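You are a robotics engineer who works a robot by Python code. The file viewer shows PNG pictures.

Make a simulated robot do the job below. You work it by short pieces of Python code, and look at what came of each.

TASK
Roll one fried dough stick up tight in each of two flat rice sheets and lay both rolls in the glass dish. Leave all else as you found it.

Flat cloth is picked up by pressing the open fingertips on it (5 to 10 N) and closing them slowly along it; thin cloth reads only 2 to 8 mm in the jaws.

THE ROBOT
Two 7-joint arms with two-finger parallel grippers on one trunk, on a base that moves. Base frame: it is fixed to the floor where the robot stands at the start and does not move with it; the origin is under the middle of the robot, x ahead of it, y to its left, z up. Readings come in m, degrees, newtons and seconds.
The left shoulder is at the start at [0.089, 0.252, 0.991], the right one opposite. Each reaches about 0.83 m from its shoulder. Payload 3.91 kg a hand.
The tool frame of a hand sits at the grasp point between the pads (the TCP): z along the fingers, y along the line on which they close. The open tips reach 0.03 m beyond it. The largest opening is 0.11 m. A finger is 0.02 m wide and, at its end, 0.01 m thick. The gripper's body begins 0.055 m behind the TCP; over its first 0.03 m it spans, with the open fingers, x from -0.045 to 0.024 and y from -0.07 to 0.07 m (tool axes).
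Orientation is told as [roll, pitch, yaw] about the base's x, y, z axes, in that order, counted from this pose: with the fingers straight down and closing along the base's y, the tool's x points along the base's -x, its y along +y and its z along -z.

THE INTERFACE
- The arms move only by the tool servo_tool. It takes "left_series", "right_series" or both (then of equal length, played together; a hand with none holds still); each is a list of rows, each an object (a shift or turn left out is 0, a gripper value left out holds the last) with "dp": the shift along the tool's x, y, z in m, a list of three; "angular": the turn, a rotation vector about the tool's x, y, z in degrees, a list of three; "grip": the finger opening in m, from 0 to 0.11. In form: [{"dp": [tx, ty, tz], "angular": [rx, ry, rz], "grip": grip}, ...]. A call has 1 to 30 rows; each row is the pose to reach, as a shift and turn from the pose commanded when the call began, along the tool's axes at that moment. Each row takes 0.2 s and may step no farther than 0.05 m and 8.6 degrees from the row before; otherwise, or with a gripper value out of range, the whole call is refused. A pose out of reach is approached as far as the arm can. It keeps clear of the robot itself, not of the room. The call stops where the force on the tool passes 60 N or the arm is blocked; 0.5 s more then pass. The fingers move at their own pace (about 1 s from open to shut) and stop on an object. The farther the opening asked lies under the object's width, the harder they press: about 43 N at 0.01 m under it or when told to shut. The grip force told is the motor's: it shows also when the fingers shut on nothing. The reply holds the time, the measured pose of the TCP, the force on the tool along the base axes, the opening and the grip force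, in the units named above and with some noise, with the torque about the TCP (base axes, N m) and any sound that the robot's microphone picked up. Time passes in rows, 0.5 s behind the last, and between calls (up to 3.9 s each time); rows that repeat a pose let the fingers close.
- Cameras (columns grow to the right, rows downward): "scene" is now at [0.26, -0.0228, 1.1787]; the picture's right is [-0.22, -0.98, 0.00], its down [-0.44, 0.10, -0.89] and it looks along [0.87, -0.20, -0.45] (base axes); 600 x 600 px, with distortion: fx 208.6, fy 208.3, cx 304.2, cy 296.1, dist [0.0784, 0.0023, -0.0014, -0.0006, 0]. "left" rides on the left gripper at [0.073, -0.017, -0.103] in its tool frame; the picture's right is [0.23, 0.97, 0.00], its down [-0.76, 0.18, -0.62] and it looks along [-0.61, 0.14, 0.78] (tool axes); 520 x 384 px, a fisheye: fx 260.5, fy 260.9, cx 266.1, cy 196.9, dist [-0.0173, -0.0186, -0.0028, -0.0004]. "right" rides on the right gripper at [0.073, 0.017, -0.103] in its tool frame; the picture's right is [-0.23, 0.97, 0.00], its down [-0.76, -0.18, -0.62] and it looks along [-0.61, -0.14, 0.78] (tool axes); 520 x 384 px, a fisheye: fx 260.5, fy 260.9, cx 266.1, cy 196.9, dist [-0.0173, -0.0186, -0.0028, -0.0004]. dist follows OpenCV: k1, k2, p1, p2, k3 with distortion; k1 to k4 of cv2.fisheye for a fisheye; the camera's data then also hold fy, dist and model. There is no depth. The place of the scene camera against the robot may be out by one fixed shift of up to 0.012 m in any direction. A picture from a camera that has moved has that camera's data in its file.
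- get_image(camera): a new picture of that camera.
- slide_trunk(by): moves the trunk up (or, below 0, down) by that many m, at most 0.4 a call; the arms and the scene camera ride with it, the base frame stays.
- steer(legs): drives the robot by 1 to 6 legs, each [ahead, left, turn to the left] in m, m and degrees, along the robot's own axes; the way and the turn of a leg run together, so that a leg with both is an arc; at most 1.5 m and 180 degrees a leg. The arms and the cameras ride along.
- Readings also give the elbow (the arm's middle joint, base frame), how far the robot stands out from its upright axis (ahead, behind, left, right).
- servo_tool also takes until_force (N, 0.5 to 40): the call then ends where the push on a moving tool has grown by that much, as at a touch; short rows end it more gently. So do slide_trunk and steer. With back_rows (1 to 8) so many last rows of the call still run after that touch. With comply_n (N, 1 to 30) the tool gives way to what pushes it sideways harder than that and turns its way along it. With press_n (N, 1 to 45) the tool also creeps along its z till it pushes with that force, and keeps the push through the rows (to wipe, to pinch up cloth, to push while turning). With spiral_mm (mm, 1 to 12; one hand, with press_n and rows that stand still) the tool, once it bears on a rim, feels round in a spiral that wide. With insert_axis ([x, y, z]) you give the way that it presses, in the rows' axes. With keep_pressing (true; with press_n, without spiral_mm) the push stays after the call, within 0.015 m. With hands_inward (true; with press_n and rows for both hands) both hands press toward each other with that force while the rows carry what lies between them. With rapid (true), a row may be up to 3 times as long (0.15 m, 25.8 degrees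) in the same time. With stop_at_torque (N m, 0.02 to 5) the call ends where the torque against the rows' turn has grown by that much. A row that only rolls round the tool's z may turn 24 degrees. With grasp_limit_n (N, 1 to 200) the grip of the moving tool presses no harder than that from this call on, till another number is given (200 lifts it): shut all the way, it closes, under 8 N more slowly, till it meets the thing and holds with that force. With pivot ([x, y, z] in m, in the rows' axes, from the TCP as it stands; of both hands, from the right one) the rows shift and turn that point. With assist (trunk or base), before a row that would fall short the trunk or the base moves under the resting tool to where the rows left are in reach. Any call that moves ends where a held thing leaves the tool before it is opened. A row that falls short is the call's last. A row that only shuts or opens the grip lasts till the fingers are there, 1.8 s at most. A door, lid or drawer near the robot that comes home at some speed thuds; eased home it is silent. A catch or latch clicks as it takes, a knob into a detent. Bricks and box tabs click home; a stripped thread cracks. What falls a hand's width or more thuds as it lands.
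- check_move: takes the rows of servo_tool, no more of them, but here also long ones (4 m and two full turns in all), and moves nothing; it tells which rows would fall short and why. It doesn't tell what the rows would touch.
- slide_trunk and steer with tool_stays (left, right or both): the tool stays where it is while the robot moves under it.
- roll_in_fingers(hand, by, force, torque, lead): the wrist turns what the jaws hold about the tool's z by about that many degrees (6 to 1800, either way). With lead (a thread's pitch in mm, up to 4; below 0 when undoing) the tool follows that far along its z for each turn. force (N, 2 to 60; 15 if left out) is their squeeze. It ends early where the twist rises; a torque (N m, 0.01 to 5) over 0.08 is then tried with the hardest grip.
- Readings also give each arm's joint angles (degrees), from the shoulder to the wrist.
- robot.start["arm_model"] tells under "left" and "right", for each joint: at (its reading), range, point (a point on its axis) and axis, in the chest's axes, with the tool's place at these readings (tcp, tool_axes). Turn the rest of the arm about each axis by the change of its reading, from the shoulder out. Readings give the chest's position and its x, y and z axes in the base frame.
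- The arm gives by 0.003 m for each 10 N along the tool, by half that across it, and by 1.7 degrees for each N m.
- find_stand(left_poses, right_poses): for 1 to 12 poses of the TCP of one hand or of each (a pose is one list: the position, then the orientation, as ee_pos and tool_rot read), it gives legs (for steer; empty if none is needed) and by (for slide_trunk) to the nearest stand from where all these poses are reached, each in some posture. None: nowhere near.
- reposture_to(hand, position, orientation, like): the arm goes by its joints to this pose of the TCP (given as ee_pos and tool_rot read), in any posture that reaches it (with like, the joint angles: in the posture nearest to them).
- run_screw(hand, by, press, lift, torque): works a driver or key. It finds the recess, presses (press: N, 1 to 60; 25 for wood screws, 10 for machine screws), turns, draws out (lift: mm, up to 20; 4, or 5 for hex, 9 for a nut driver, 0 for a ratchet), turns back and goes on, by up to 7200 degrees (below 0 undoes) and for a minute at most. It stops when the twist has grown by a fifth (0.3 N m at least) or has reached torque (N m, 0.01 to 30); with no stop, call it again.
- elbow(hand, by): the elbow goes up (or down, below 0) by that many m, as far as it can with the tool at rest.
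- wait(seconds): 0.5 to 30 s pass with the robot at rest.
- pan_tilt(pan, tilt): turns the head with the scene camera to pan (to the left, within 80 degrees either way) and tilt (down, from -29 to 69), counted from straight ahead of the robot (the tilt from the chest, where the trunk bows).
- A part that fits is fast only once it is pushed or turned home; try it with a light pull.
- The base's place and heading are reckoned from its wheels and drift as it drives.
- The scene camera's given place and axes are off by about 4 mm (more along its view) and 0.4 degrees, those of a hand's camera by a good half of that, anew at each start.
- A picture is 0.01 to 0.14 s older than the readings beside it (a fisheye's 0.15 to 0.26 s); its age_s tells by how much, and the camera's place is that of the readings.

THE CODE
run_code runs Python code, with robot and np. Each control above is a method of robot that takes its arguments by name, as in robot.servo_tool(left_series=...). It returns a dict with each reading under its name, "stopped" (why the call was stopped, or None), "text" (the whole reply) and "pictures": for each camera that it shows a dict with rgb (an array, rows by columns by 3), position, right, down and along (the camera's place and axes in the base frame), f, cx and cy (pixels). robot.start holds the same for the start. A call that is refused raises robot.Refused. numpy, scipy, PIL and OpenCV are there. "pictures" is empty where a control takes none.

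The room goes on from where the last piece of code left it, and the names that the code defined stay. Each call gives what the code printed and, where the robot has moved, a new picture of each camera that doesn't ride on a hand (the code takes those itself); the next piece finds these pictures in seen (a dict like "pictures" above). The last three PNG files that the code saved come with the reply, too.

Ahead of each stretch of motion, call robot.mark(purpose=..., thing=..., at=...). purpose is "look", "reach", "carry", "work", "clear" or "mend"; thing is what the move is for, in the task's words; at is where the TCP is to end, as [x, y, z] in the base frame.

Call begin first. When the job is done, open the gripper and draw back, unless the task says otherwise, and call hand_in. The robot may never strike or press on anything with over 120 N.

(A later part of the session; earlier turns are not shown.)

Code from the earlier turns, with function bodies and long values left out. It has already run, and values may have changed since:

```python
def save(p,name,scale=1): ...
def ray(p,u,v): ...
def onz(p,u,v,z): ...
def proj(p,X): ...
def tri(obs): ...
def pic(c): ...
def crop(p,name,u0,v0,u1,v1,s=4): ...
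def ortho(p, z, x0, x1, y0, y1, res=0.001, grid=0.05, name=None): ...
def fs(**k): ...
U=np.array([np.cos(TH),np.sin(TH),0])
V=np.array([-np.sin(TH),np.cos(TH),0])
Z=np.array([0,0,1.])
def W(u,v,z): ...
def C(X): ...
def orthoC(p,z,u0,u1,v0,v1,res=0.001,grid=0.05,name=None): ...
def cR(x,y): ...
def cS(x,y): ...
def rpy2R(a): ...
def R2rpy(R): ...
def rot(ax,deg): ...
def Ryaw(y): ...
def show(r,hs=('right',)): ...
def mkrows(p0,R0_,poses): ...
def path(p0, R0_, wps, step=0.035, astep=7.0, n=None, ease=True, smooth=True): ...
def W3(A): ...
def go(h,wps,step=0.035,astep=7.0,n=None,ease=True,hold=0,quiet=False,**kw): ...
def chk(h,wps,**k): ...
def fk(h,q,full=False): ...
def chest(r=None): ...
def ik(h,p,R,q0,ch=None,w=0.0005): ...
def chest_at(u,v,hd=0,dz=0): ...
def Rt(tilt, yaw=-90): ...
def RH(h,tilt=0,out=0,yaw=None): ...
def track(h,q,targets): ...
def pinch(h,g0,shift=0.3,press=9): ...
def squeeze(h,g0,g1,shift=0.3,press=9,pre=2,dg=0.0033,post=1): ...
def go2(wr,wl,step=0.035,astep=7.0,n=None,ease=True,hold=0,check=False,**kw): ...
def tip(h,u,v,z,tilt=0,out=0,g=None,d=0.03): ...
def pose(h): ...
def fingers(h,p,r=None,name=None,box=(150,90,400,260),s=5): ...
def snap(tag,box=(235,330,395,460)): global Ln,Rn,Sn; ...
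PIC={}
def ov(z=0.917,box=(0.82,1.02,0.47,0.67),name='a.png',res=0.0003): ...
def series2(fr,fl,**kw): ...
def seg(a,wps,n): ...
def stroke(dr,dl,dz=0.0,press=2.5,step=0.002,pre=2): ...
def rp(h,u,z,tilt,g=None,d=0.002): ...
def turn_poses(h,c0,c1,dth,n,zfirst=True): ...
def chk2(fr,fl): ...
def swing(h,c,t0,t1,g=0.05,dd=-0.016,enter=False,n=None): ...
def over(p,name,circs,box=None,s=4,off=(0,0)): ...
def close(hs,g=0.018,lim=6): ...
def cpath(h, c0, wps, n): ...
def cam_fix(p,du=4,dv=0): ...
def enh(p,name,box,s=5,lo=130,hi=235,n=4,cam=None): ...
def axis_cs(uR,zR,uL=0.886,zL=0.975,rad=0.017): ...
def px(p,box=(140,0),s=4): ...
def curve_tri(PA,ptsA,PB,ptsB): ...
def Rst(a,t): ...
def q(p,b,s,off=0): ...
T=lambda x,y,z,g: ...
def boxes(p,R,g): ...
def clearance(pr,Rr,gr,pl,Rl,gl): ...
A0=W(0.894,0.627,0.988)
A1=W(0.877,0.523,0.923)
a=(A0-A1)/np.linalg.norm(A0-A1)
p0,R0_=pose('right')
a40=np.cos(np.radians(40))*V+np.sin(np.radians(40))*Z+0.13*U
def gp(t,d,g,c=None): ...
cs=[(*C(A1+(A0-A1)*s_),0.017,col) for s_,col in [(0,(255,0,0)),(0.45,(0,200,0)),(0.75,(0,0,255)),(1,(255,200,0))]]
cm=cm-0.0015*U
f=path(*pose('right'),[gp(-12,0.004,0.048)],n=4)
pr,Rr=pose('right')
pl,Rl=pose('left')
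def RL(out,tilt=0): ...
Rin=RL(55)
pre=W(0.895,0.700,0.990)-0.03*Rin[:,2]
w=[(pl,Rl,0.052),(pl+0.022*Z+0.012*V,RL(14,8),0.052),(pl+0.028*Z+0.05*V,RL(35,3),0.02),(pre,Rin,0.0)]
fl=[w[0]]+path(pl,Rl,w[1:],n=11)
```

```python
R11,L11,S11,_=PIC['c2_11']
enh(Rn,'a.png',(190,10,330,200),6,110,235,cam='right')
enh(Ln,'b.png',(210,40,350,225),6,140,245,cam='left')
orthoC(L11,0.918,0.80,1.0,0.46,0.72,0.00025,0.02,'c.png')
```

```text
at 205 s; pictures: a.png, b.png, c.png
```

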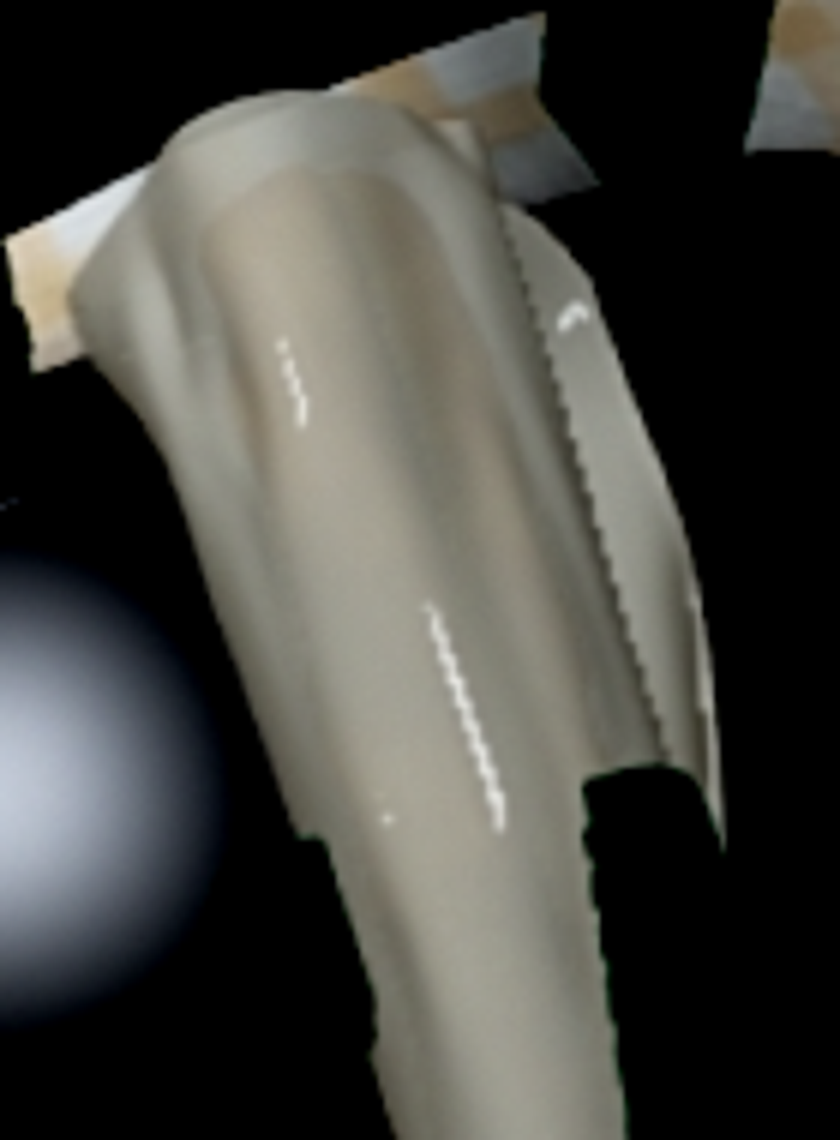

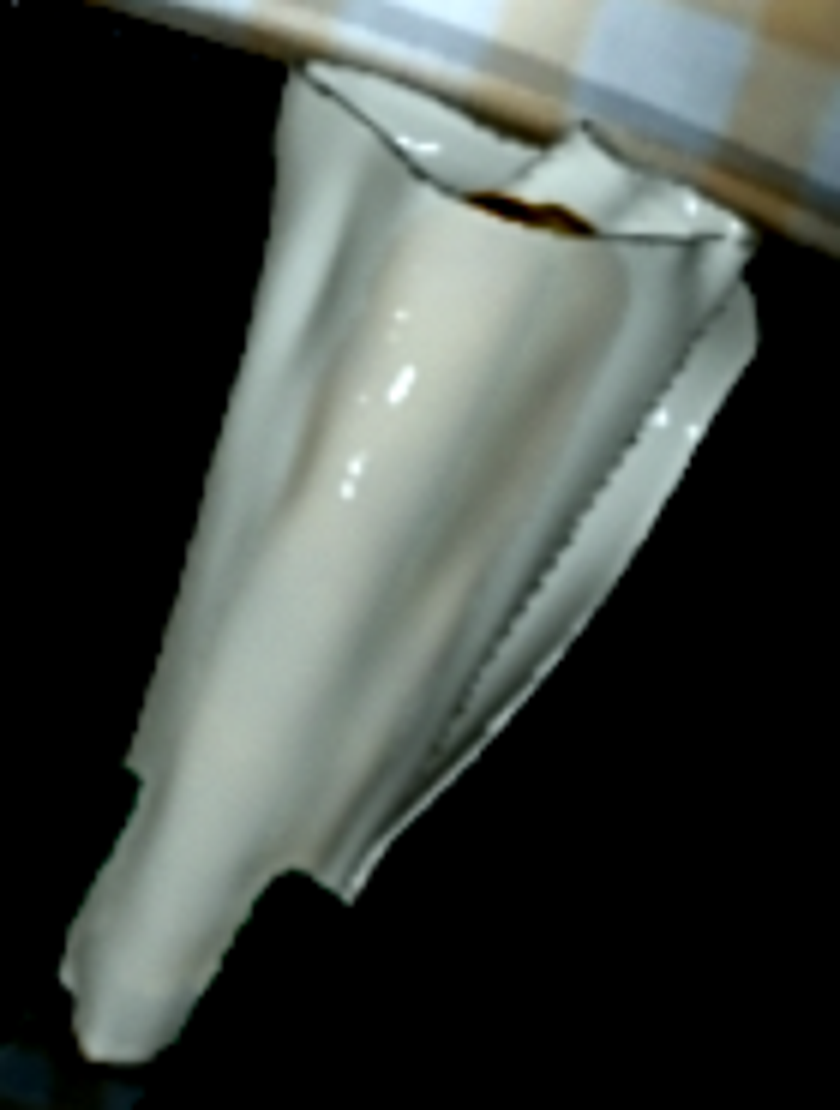

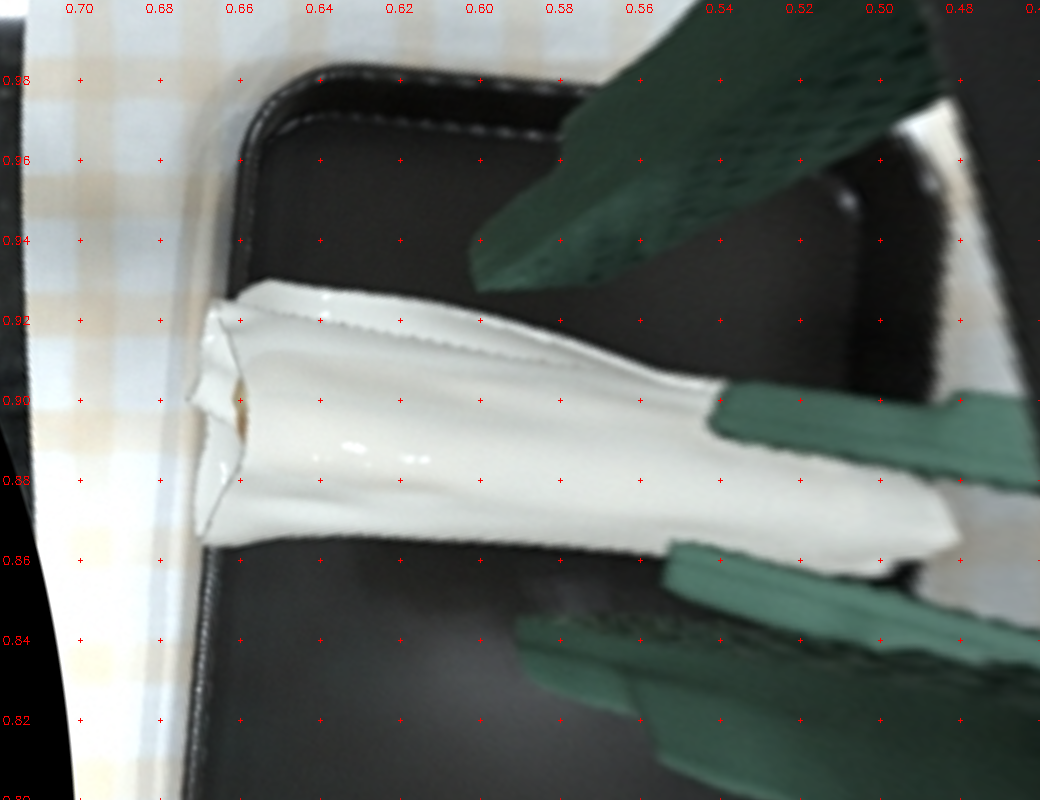

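```python
aR=np.cos(np.radians(27))*(V+0.15*U)+np.sin(np.radians(27))*Z
Rp=Rst(aR,1.0);gp_=0.095
# contact: right (low) edge of the front fingertip, middle of its thickness
def pinpose(u,v,z,g=gp_): return (W(u,v,z)-Rp@np.array([-0.009,g/2+0.005,0.03]),Rp,g)
P1=pinpose(0.9205,0.594,0.906);print(C(P1[0]),C(Rp[:,1]))
aL=np.cos(np.radians(20))*(V+0.12*U)-np.sin(np.radians(20))*Z
Rg=Rst(aL,10);print(C(Rg[:,1]),C(Rg[:,2]))
cL=W(0.8955,0.636,0.928)
def lg(d,g): return (cL+Rg[:,2]*(d-0.03),Rg,g)
print(clearance(*P1,*lg(0.009,0.05)),clearance(*pinpose(0.916,0.592,0.945),*lg(-0.025,0.05)))
wr=[pinpose(0.915,0.592,0.945)];wl=[lg(-0.025,0.052)]
fr=path(*pose('right'),wr,n=7);fl=path(*pose('left'),wl,n=7)
print([clearance(*x,*y) for x,y in zip(fr[::2],fl[::2])])
chk2(fr+[pinpose(0.918,0.593,0.925),P1],fl+[lg(-0.008,0.05),lg(0.009,0.05)])
```

```text
[0.8702 0.594  0.9407] [ 0.991  -0.1101 -0.0757]
[ 0.9786 -0.1631 -0.1254] [-0.1726 -0.3185 -0.9321]
(np.float64(0.0002), 2, 1) (np.float64(0.0158), 2, 1)
[(np.float64(0.0212), 2, 0), (np.float64(0.0187), 2, 1), (np.float64(0.0173), 2, 1), (np.float64(0.016), 2, 1)]
every row is in reach
at 205 s; pictures: scene
```

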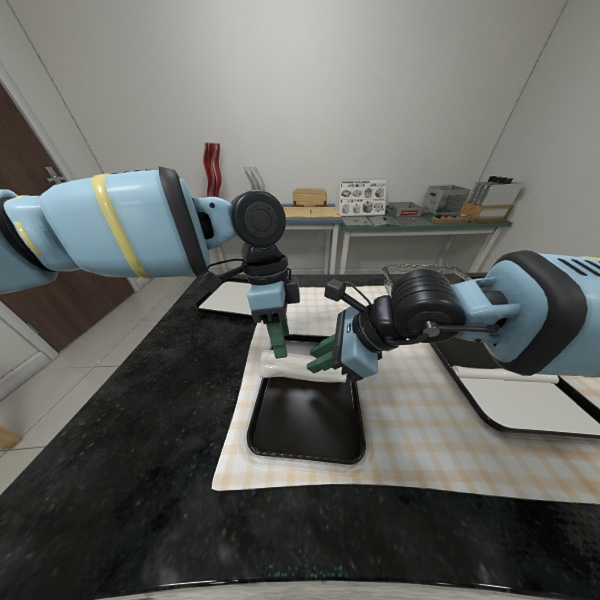

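```python
aR=np.cos(np.radians(34))*(V+0.15*U)+np.sin(np.radians(34))*Z
Rp=Rst(aR,0.0)
aL=np.cos(np.radians(23))*(V+0.12*U)-np.sin(np.radians(23))*Z
Rg=Rst(aL,11)
P1=pinpose(0.9205,0.594,0.906)
print(C(Rp[:,1]),clearance(*P1,*lg(0.009,0.05)))
wr=[pinpose(0.916,0.590,0.940)];wl=[lg(-0.025,0.052)]
fr=path(*pose('right'),wr,n=6);fl=path(*pose('left'),wl,n=6)
chk2(fr,fl)
robot.mark(purpose='mend',thing='outer edge of the first rice sheet (pin it to peel the seam)',at=fr[-1][0].tolist())
series2(fr,fl)
snap('c2_12',box=(215,305,375,435))
orthoC(Ln,0.912,0.83,0.97,0.52,0.70,0.00018,0.01,'b.png');orthoC(Rn,0.912,0.83,0.97,0.52,0.70,0.00018,0.01,'c.png')
```

```text
[ 0.9924 -0.1023 -0.069 ] (np.float64(0.0089), 3, 3)
every row is in reach
t 206.3 stop=None
 right uvz [0.8656 0.5861 0.9733] rot [-4.9, 33.7, -86.4] F(uvz) [ 0.3 -0.3  0.2] T [ 0.02 -0.01 -0.02] gap 0.0956 gf 0.0 q [127.1, 31.8, -95.0, 107.8, -73.7, 54.4, -11.3]
 left uvz [0.9046 0.6579 0.9775] rot [-8.1, -22.9, -84.8] F(uvz) [0.1 0.1 0.6] T [-0.02 -0.02 -0.01] gap 0.0527 gf 0.0 q [125.6, 29.9, -91.4, 91.6, 115.5, -77.7, -38.2]
  | left joints allow a turn about the tool's z of: [140.0, -240.0]
  | right joints allow a turn about the tool's z of: [240.0, -160.0]
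at 206 s; pictures: scene, a.png, b.png, c.png
```

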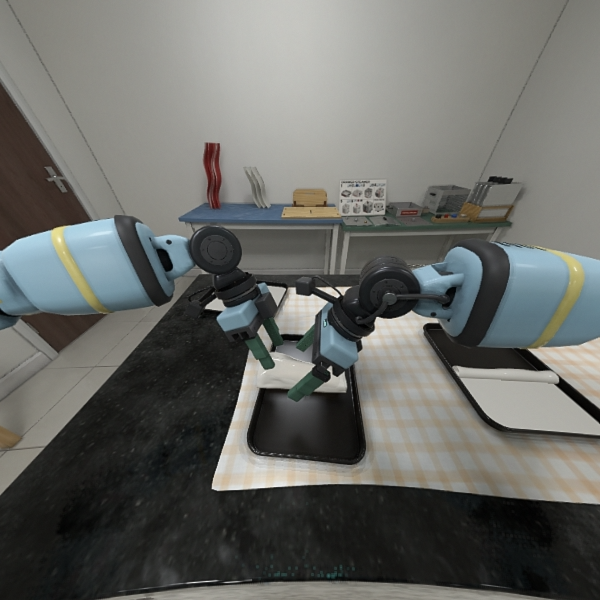

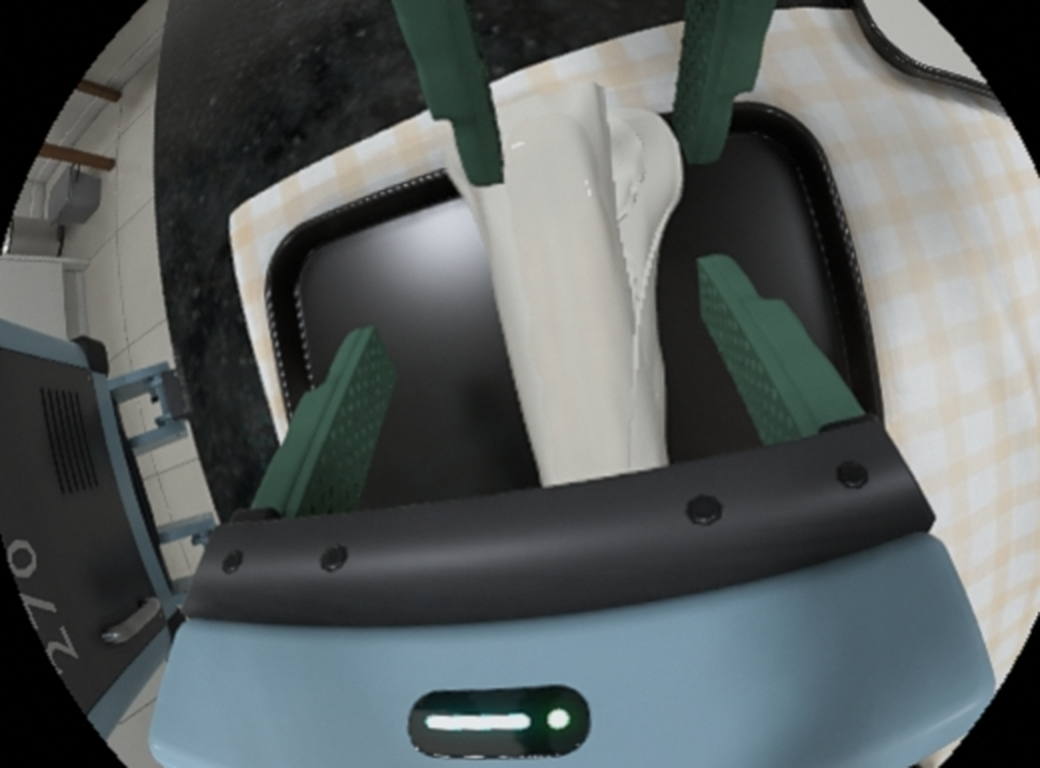

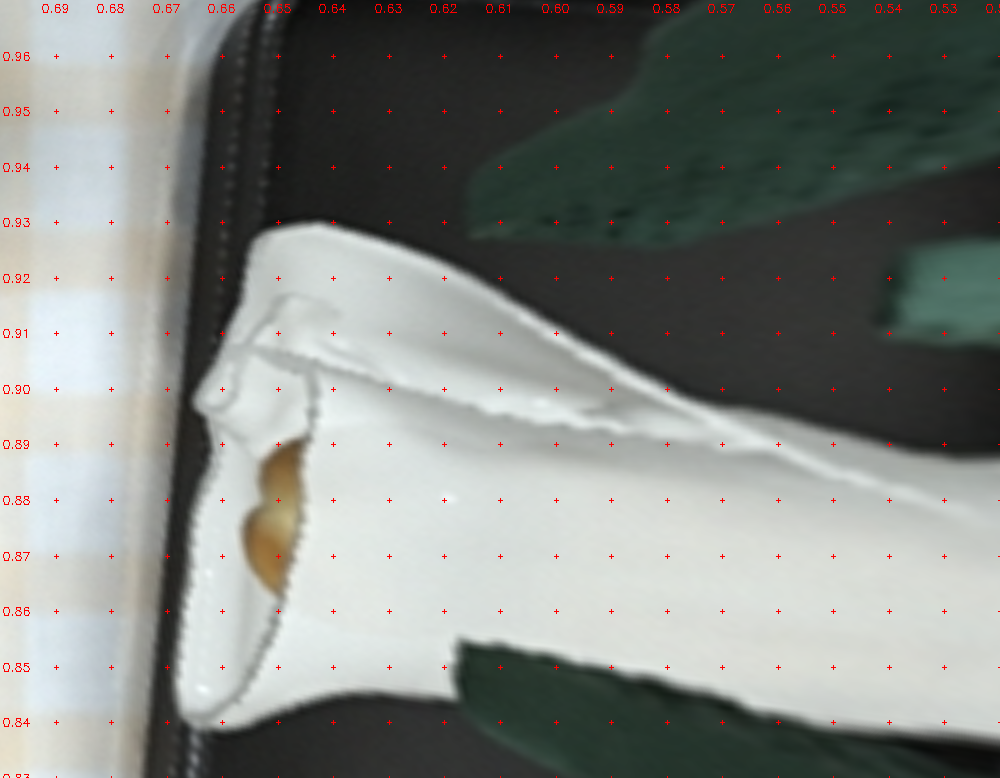

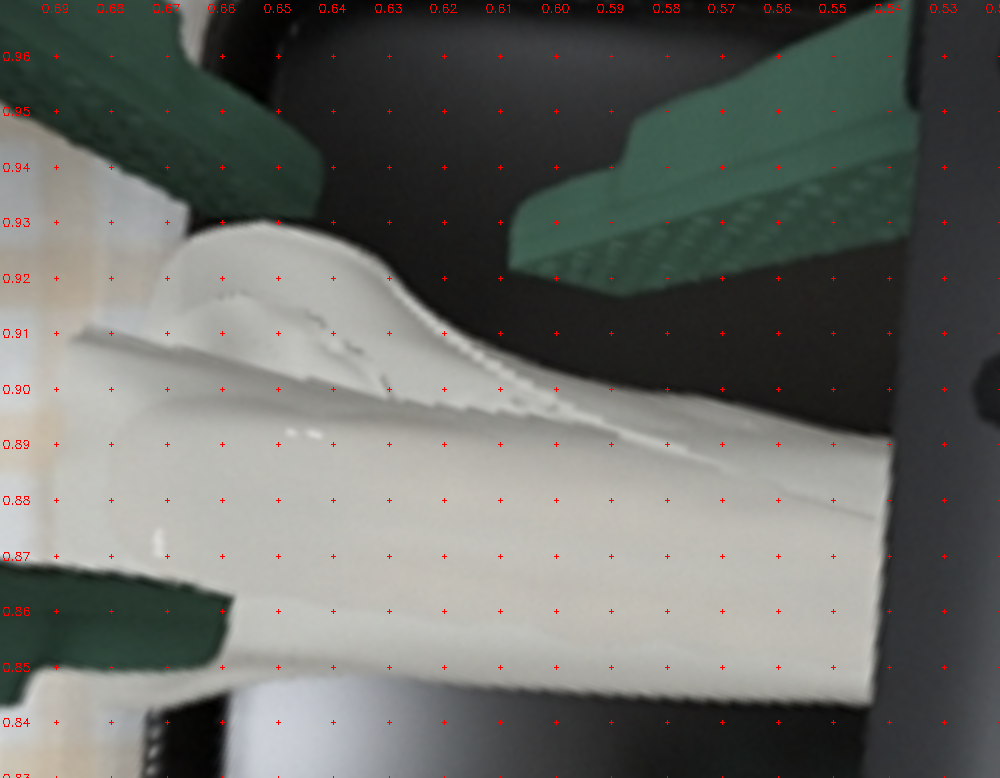

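```python
R12,L12,S12,_=PIC['c2_12']
def o2p(P,pts,z=0.912,u1=0.97,v1=0.70,res=0.00018,off=0):
    return [tuple(proj(P,W(u1-y*res,v1-x*res,z)[None])[0]+np.array([off,0])) for x,y in pts]
eL=o2p(L12,[(255,242),(320,224),(380,242),(440,265),(500,298),(560,338),(620,372),(680,400),(740,428),(800,455),(870,480),(940,502),(999,525)],off=4)
eR=o2p(R12,[(190,240),(260,222),(330,238),(390,272),(440,325),(500,372),(560,405),(620,432),(690,455),(760,480),(870,518)])
E=curve_tri(R12,eR,L12,eL)
print('flap shoulder');_=curve_tri(R12,o2p(R12,[(85,328),(200,355),(300,380),(400,400),(500,410)]),L12,o2p(L12,[(250,347),(320,365),(400,385),(500,410),(600,428),(700,438)],off=4))
print('tail');_=curve_tri(R12,o2p(R12,[(180,318),(235,294),(315,318),(360,350)]),L12,o2p(L12,[(235,350),(265,315),(290,296),(335,312),(380,350),(420,370)],off=4))
enh(Ln,'b.png',(190,60,370,260),5,120,245,cam='left');enh(Rn,'a.png',(200,20,370,250),5,130,235,cam='right')
cs=[(0.877,0.655,0.928,0.016,(255,0,0)),(0.874,0.62,0.925,0.016,(0,200,0)),(0.868,0.56,0.922,0.016,(0,0,255)),(0.863,0.51,0.92,0.016,(255,200,0))]
over(S12,'c.png',cs,box=(245,335,365,410),s=9)
```

```text
[0.9207 0.6521 0.9443] 0.0001
[0.9264 0.647  0.9295] 0.0
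[0.9246 0.6368 0.9252] 0.0
[0.9188 0.6266 0.926 ] 0.0001
[0.9095 0.6173 0.9309] 0.0
[0.9015 0.607  0.9363] 0.0
[0.8963 0.5974 0.9388] 0.0
[0.8921 0.5881 0.9424] 0.0
[0.8886 0.5775 0.9417] 0.0
[0.8856 0.5661 0.9362] 0.0019
[0.8807 0.5461 0.9252] 0.0057
flap shoulder
[0.9073 0.6662 0.9472] 0.0
[0.9025 0.6451 0.9577] 0.0
[0.9005 0.6355 0.9449] 0.0014
[0.8985 0.6228 0.935 ] 0.0026
[0.897  0.6084 0.9238] 0.0022
tail
[0.9097 0.656  0.9387] 0.0
[0.9164 0.656  0.9165] 0.0
[0.912  0.6412 0.9188] 0.0
[0.9088 0.6408 0.8902] 0.0
at 206 s; pictures: b.png, a.png, c.png
```

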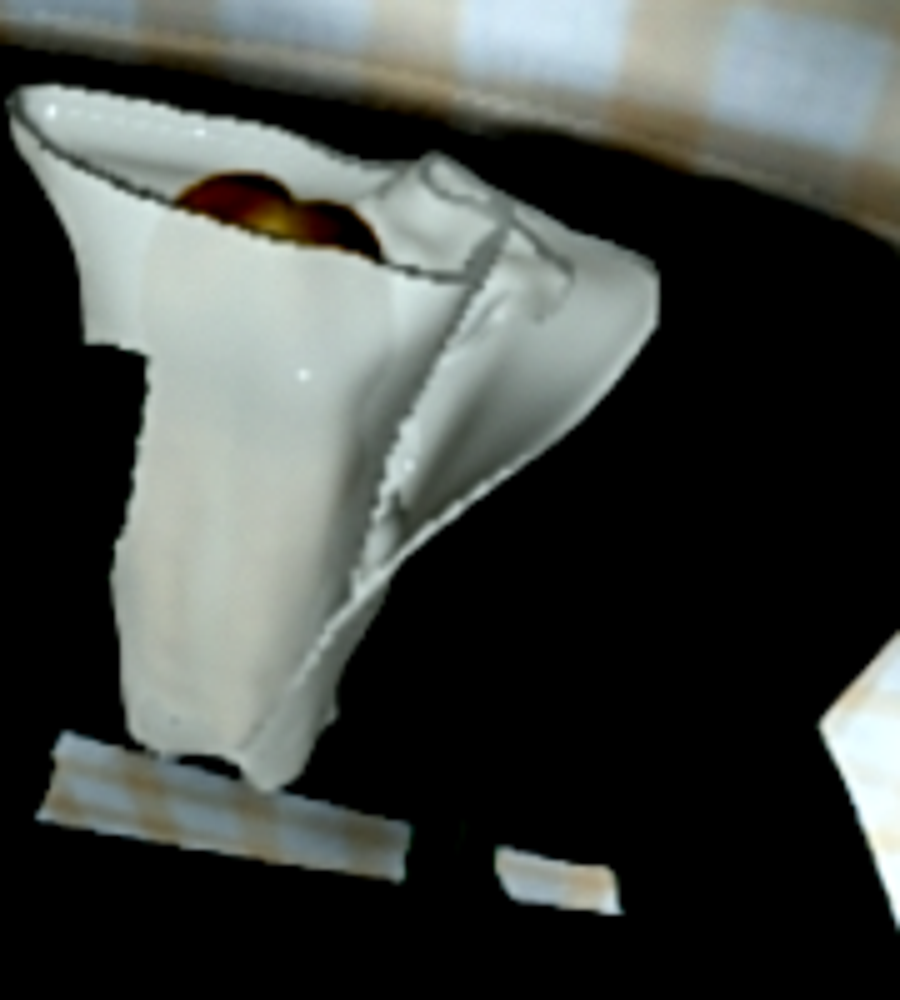

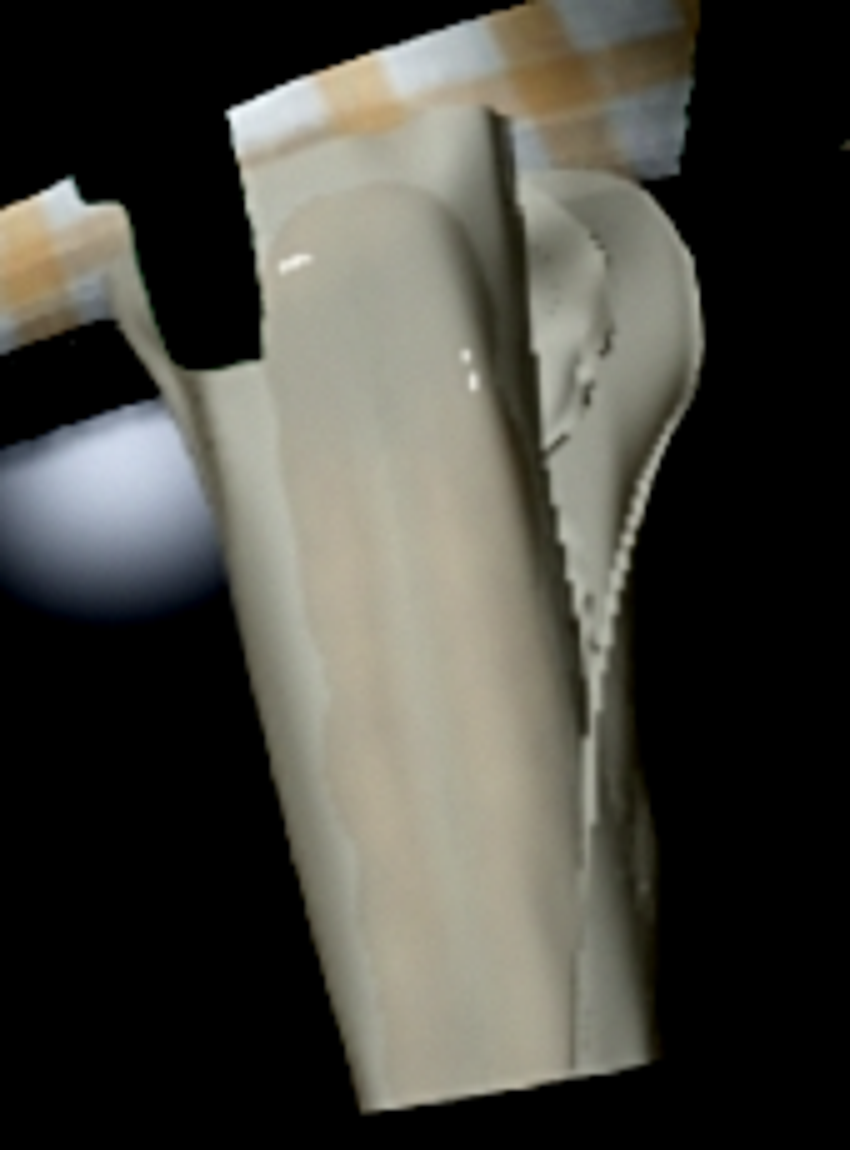

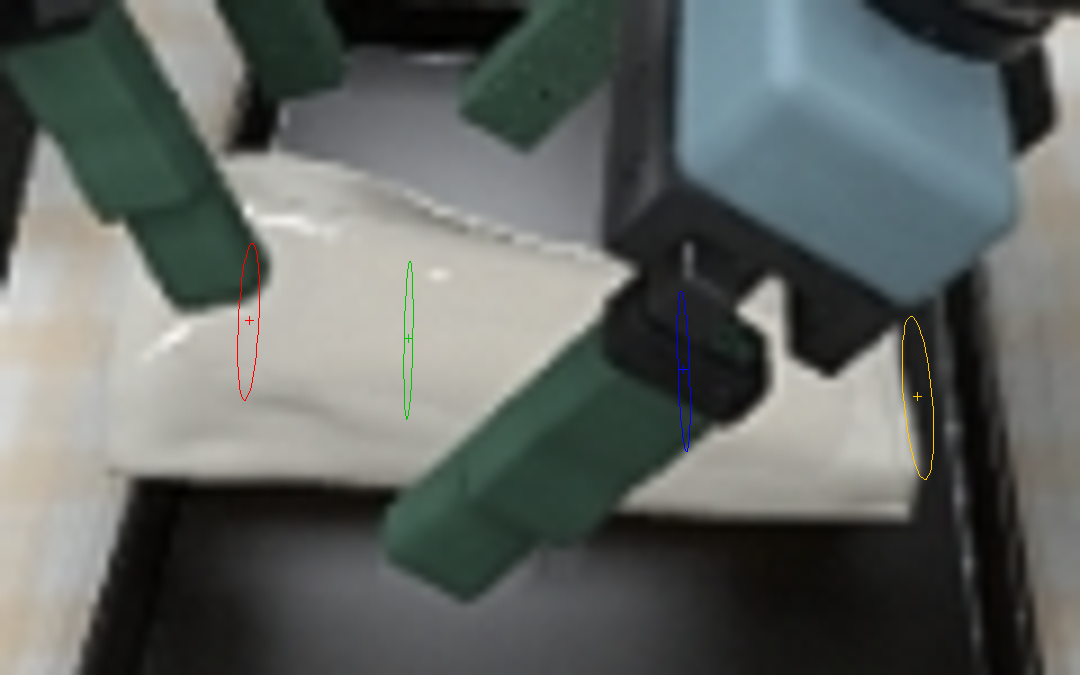

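```python
def Rfrom(xdir,lean,tilt):
    # xdir: horizontal direction of the finger's width (u,v); lean>0: x axis rises (wrist to the right)
    xh=xdir[0]*U+xdir[1]*V;xh/=np.linalg.norm(xh);f=np.cross(xh,Z)
    a=np.cos(np.radians(lean))*xh+np.sin(np.radians(lean))*Z;n=np.cross(f,a)
    z=-(n*np.cos(np.radians(tilt))+f*np.sin(np.radians(tilt)));return np.stack([a,np.cross(z,a),z],1)
print(np.round(Rfrom((0,1),16,20)-rot(U,16)@rot(V,20)@Ryaw(-90),3))
Rl_=Rfrom((0.5,0.866),-17,14);Ep=W(0.920,0.629,0.917)
def lp(h,g=0.028): return (Ep+Rl_@np.array([0,0.009,-0.03-h]),Rl_,g)
Rr_=Rfrom((0.1,1),25,-4)
def rpz(z,g=0.0): return (W(0.8605,0.548,z)-Rr_@np.array([-0.008,0,0.03]),Rr_,g)
print(clearance(*rpz(0.937),*lp(0)))
fr=path(*pose('right'),[(pose('right')[0]+0.012*Z-0.015*V,Rp,0.03),rpz(0.950)],n=8);fl=path(*pose('left'),[lp(0.024)],n=8)
print([clearance(*x,*y) for x,y in zip(fr[::2],fl[::2])]);chk2(fr,fl)
robot.mark(purpose='mend',thing='outer edge of the first rice sheet (pinch it to peel the seam)',at=fl[-1][0].tolist())
series2(fr,fl)
snap('c2_13',box=(215,305,375,435))
```

```text
[[ 0.  0.  0.]
 [ 0. -0.  0.]
 [-0.  0.  0.]]
(np.float64(0.054), 2, 1)
[(np.float64(0.0356), 3, 5), (np.float64(0.05), 3, 5), (np.float64(0.0558), 2, 1), (np.float64(0.0573), 2, 1)]
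every row is in reach
t 208.3 stop=None
 right uvz [0.858  0.5435 0.981 ] rot [4.0, 25.4, -83.6] F(uvz) [-0.4  0.1 -0.3] T [-0.03  0.01 -0.04] gap 0.0663 gf 0.2 q [133.5, 35.6, -98.9, 115.0, -81.0, 59.2, -5.3]
 left uvz [0.9477 0.6302 0.9634] rot [-14.1, -17.3, -107.5] F(uvz) [-0.3  0.6  1.3] T [-0.01  0.01 -0.02] gap 0.0286 gf 0.0 q [124.2, 10.6, -93.2, 61.4, 116.6, -97.3, -69.2]
  | left joints allow a turn about the tool's z of: [100.0, -260.0]
  | right joints allow a turn about the tool's z of: [210.0, -160.0]
at 210 s; pictures: scene, a.png, b.png, c.png
```

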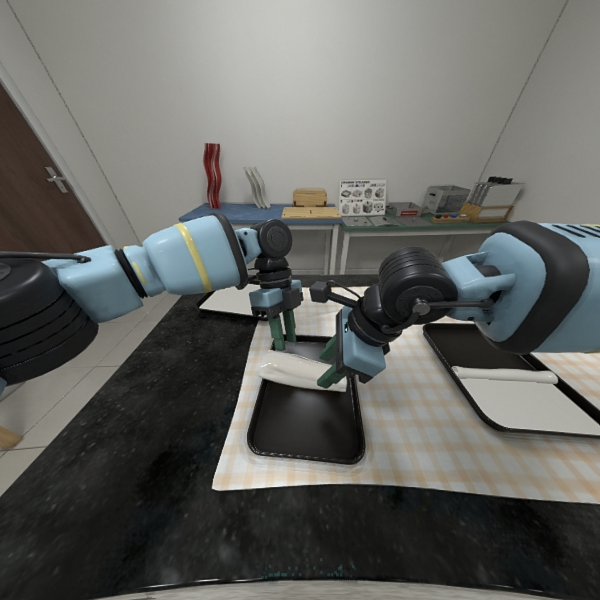

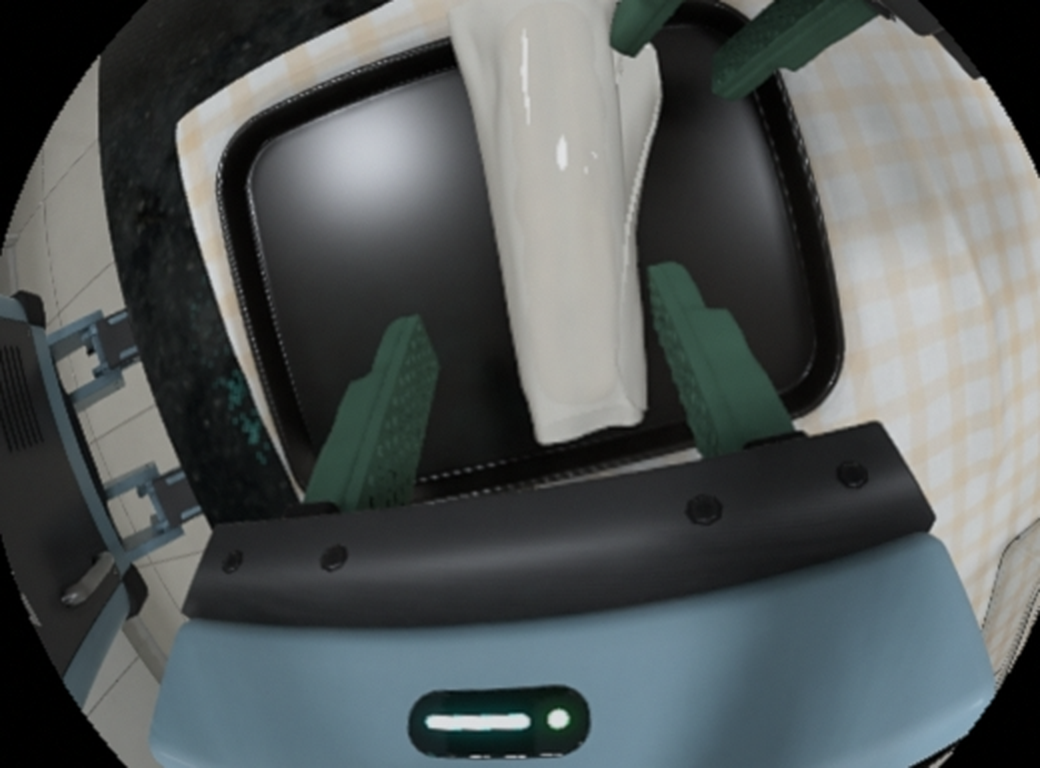

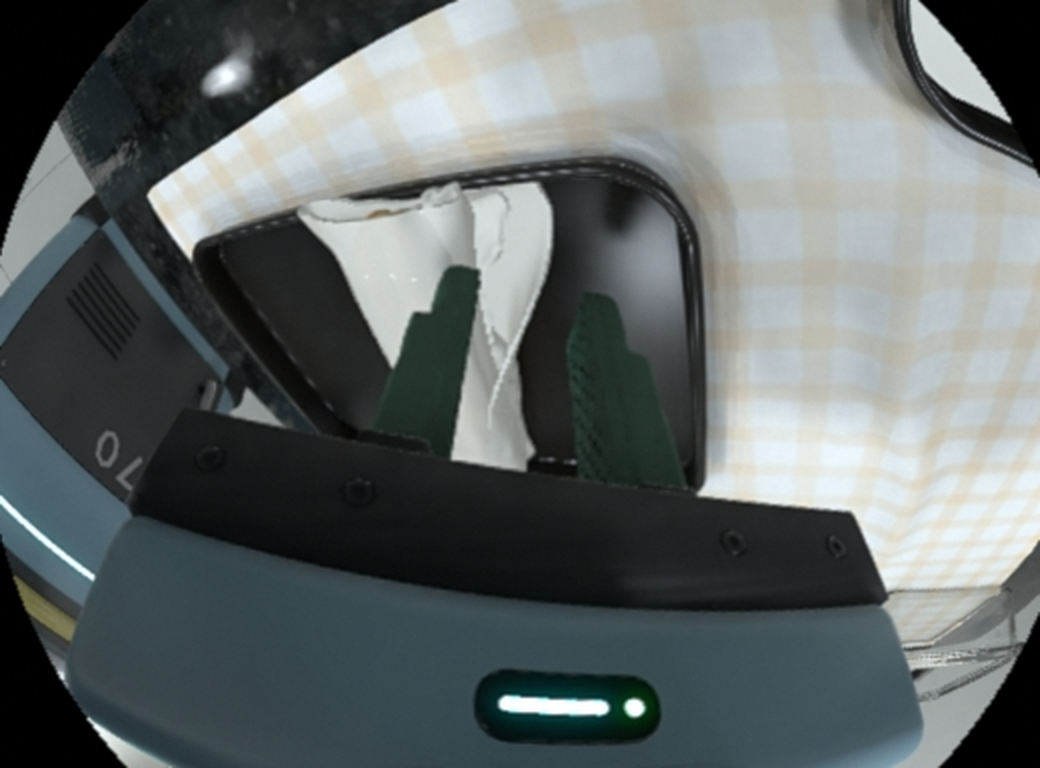

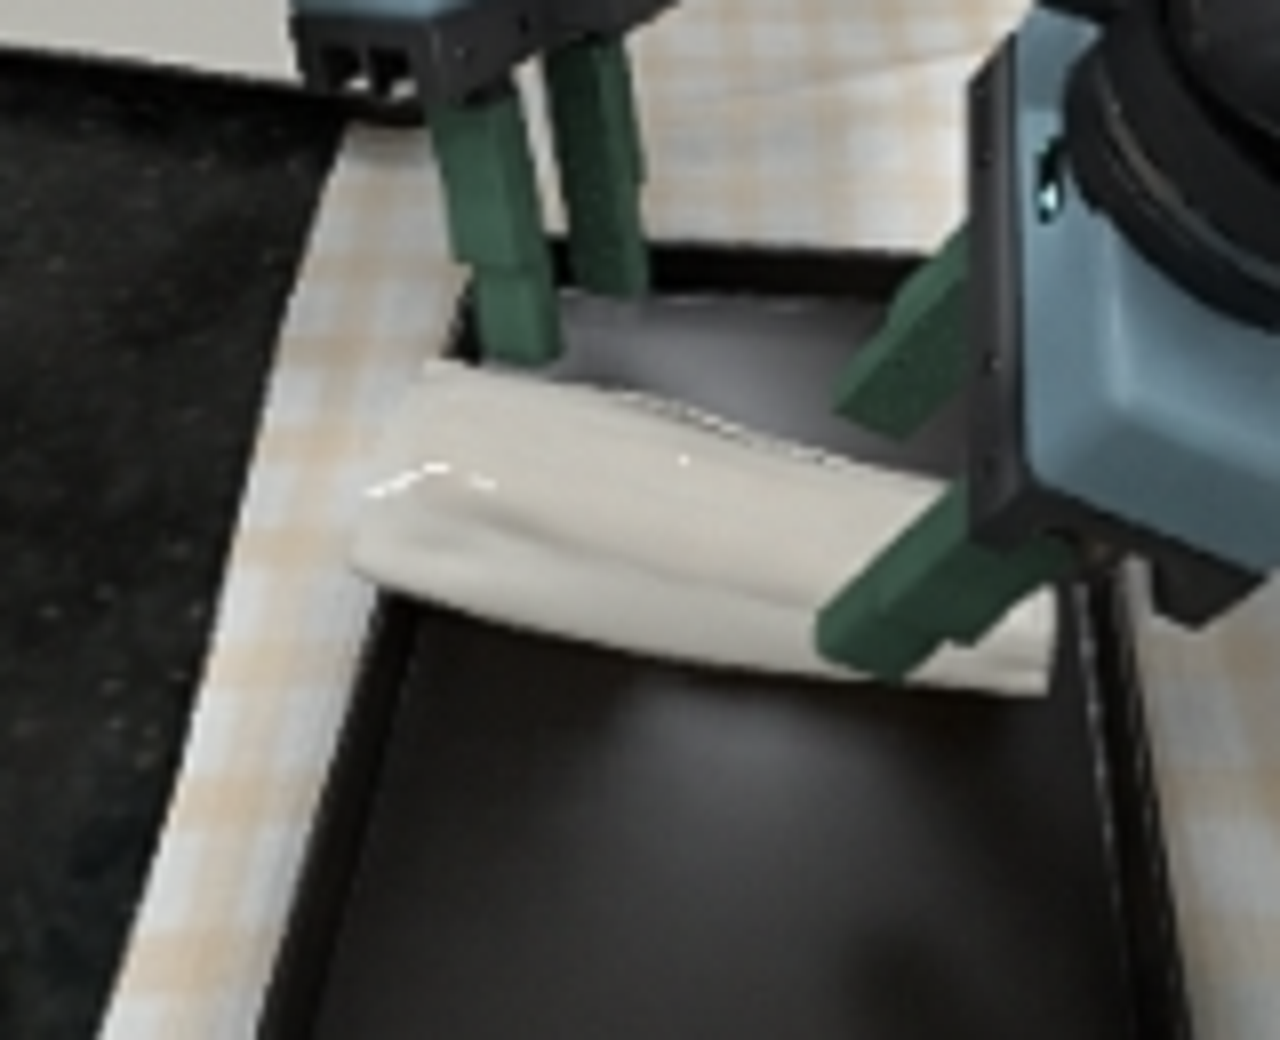

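```python
snap('c2_14',box=(215,305,375,435))
R14,L14,S14,_=PIC['c2_14']
orthoC(L14,0.925,0.82,0.96,0.50,0.68,0.00018,0.01,'b.png');orthoC(R14,0.925,0.82,0.96,0.50,0.68,0.00018,0.01,'c.png')
print({k:v for k,v in R14.items() if k not in('rgb',)})
```

```text
{'position': array([0.7319, 0.734 , 1.1052]), 'right': array([ 0.9916, -0.1248, -0.0319]), 'down': array([-0.1145, -0.9675,  0.2252]), 'along': array([-0.059 , -0.2197, -0.9738]), 'f': 260.5, 'cx': 266.1, 'cy': 196.9, 'fy': 260.9, 'dist': array([-0.0173, -0.0186, -0.0028, -0.0004]), 'model': 'fisheye', 'age_s': 0.249}
at 212 s; pictures: a.png, b.png, c.png
```

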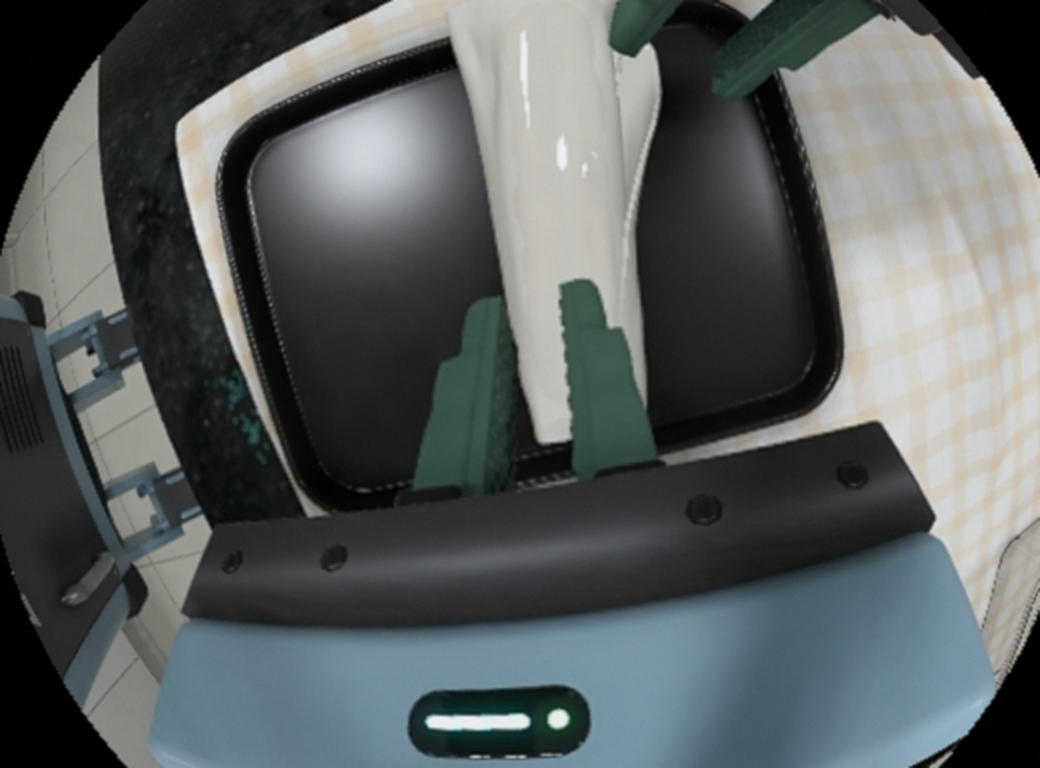

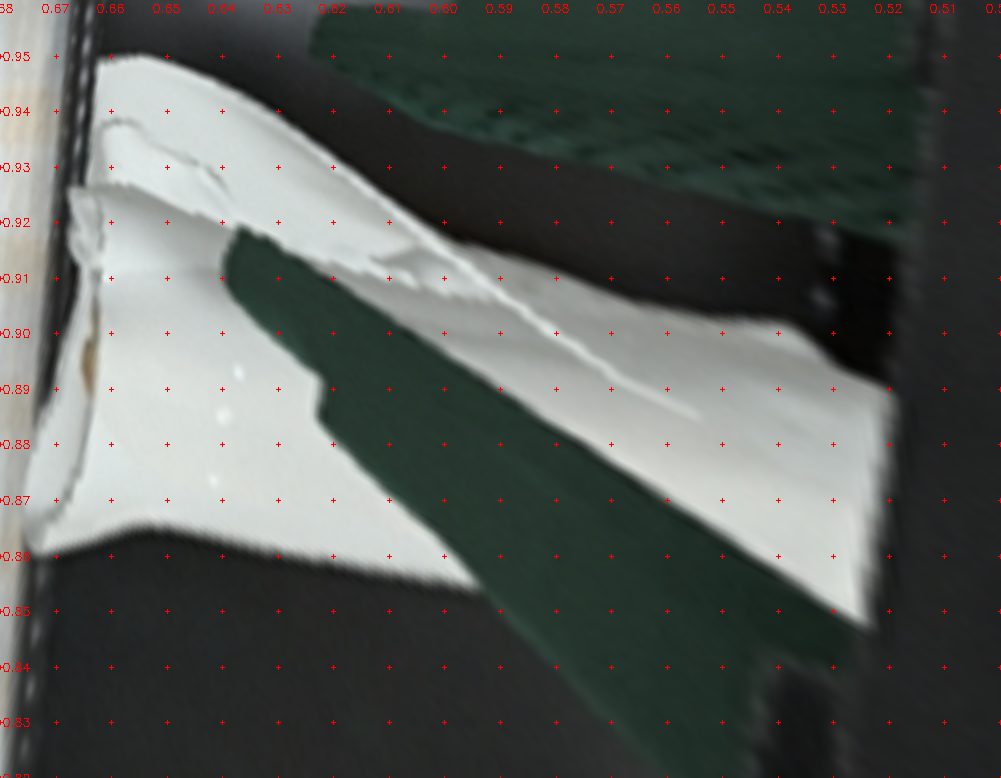

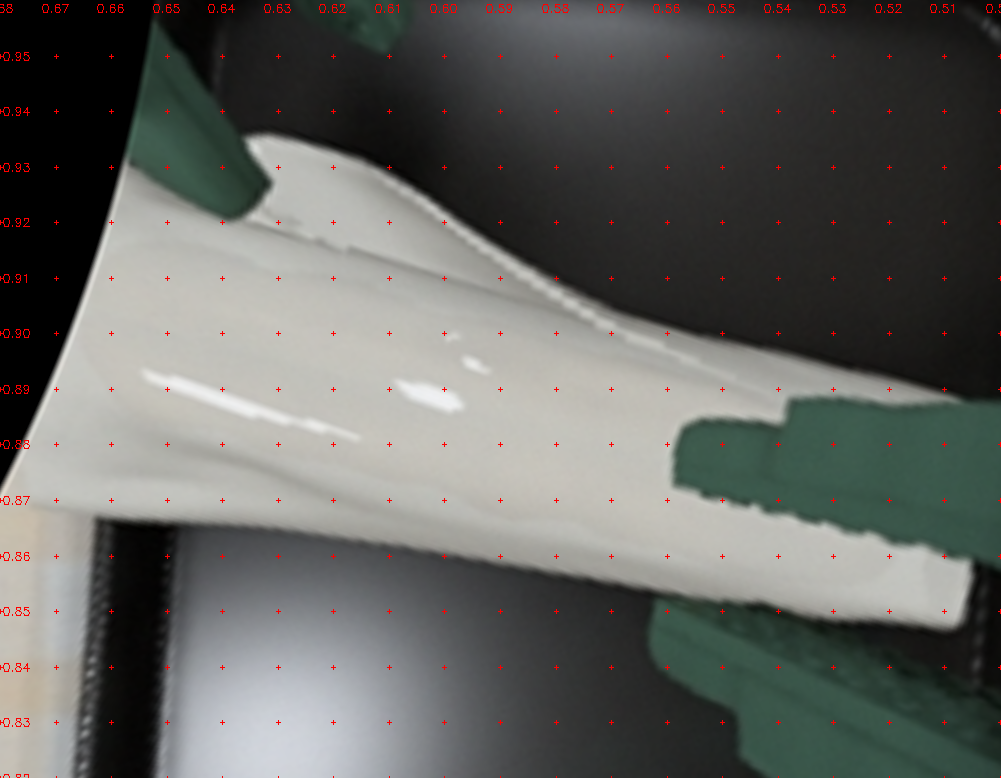

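```python
kw=dict(z=0.925,u1=0.96,v1=0.68)
eL=o2p(L14,[(100,60),(150,55),(220,82),(290,122),(360,175),(430,232),(500,288),(570,342),(630,385),(700,418)],off=4,**kw)
eR=o2p(R14,[(262,134),(320,145),(380,172),(440,215),(500,258),(560,298),(620,332),(690,358),(750,385)],**kw)
E=curve_tri(R14,eR,L14,eL)
print('flap front');_=curve_tri(R14,o2p(R14,[(300,235),(400,265),(500,298)],**kw),L14,o2p(L14,[(100,185),(200,215),(300,255),(400,285),(490,300)],off=4,**kw))
cs=[(0.896,0.655,0.933,0.016,(255,0,0)),(0.889,0.62,0.929,0.016,(0,200,0)),(0.877,0.56,0.924,0.016,(0,0,255)),(0.869,0.52,0.921,0.016,(255,200,0))]
over(S14,'c.png',cs,box=(245,335,365,410),s=9);over(R14,'a.png',cs,box=(170,0,400,240));over(L14,'b.png',cs,box=(130,60,360,260),off=(-4,0))
```

```text
[0.9427 0.6402 0.9061] 0.0
[0.9382 0.6264 0.9129] 0.0001
[0.9273 0.6101 0.9303] 0.0
[0.9179 0.5982 0.937 ] 0.0
[0.9105 0.5881 0.9377] 0.0
[0.9041 0.5782 0.936 ] 0.0001
[0.8987 0.5681 0.9339] 0.0001
[0.8936 0.5572 0.9283] 0.0039
[0.8882 0.5471 0.9221] 0.0073
flap front
[0.9175 0.6257 0.9258] 0.0
[0.9122 0.6079 0.9254] 0.0
[0.907  0.5905 0.9216] 0.0001
at 212 s; pictures: c.png, a.png, b.png
```

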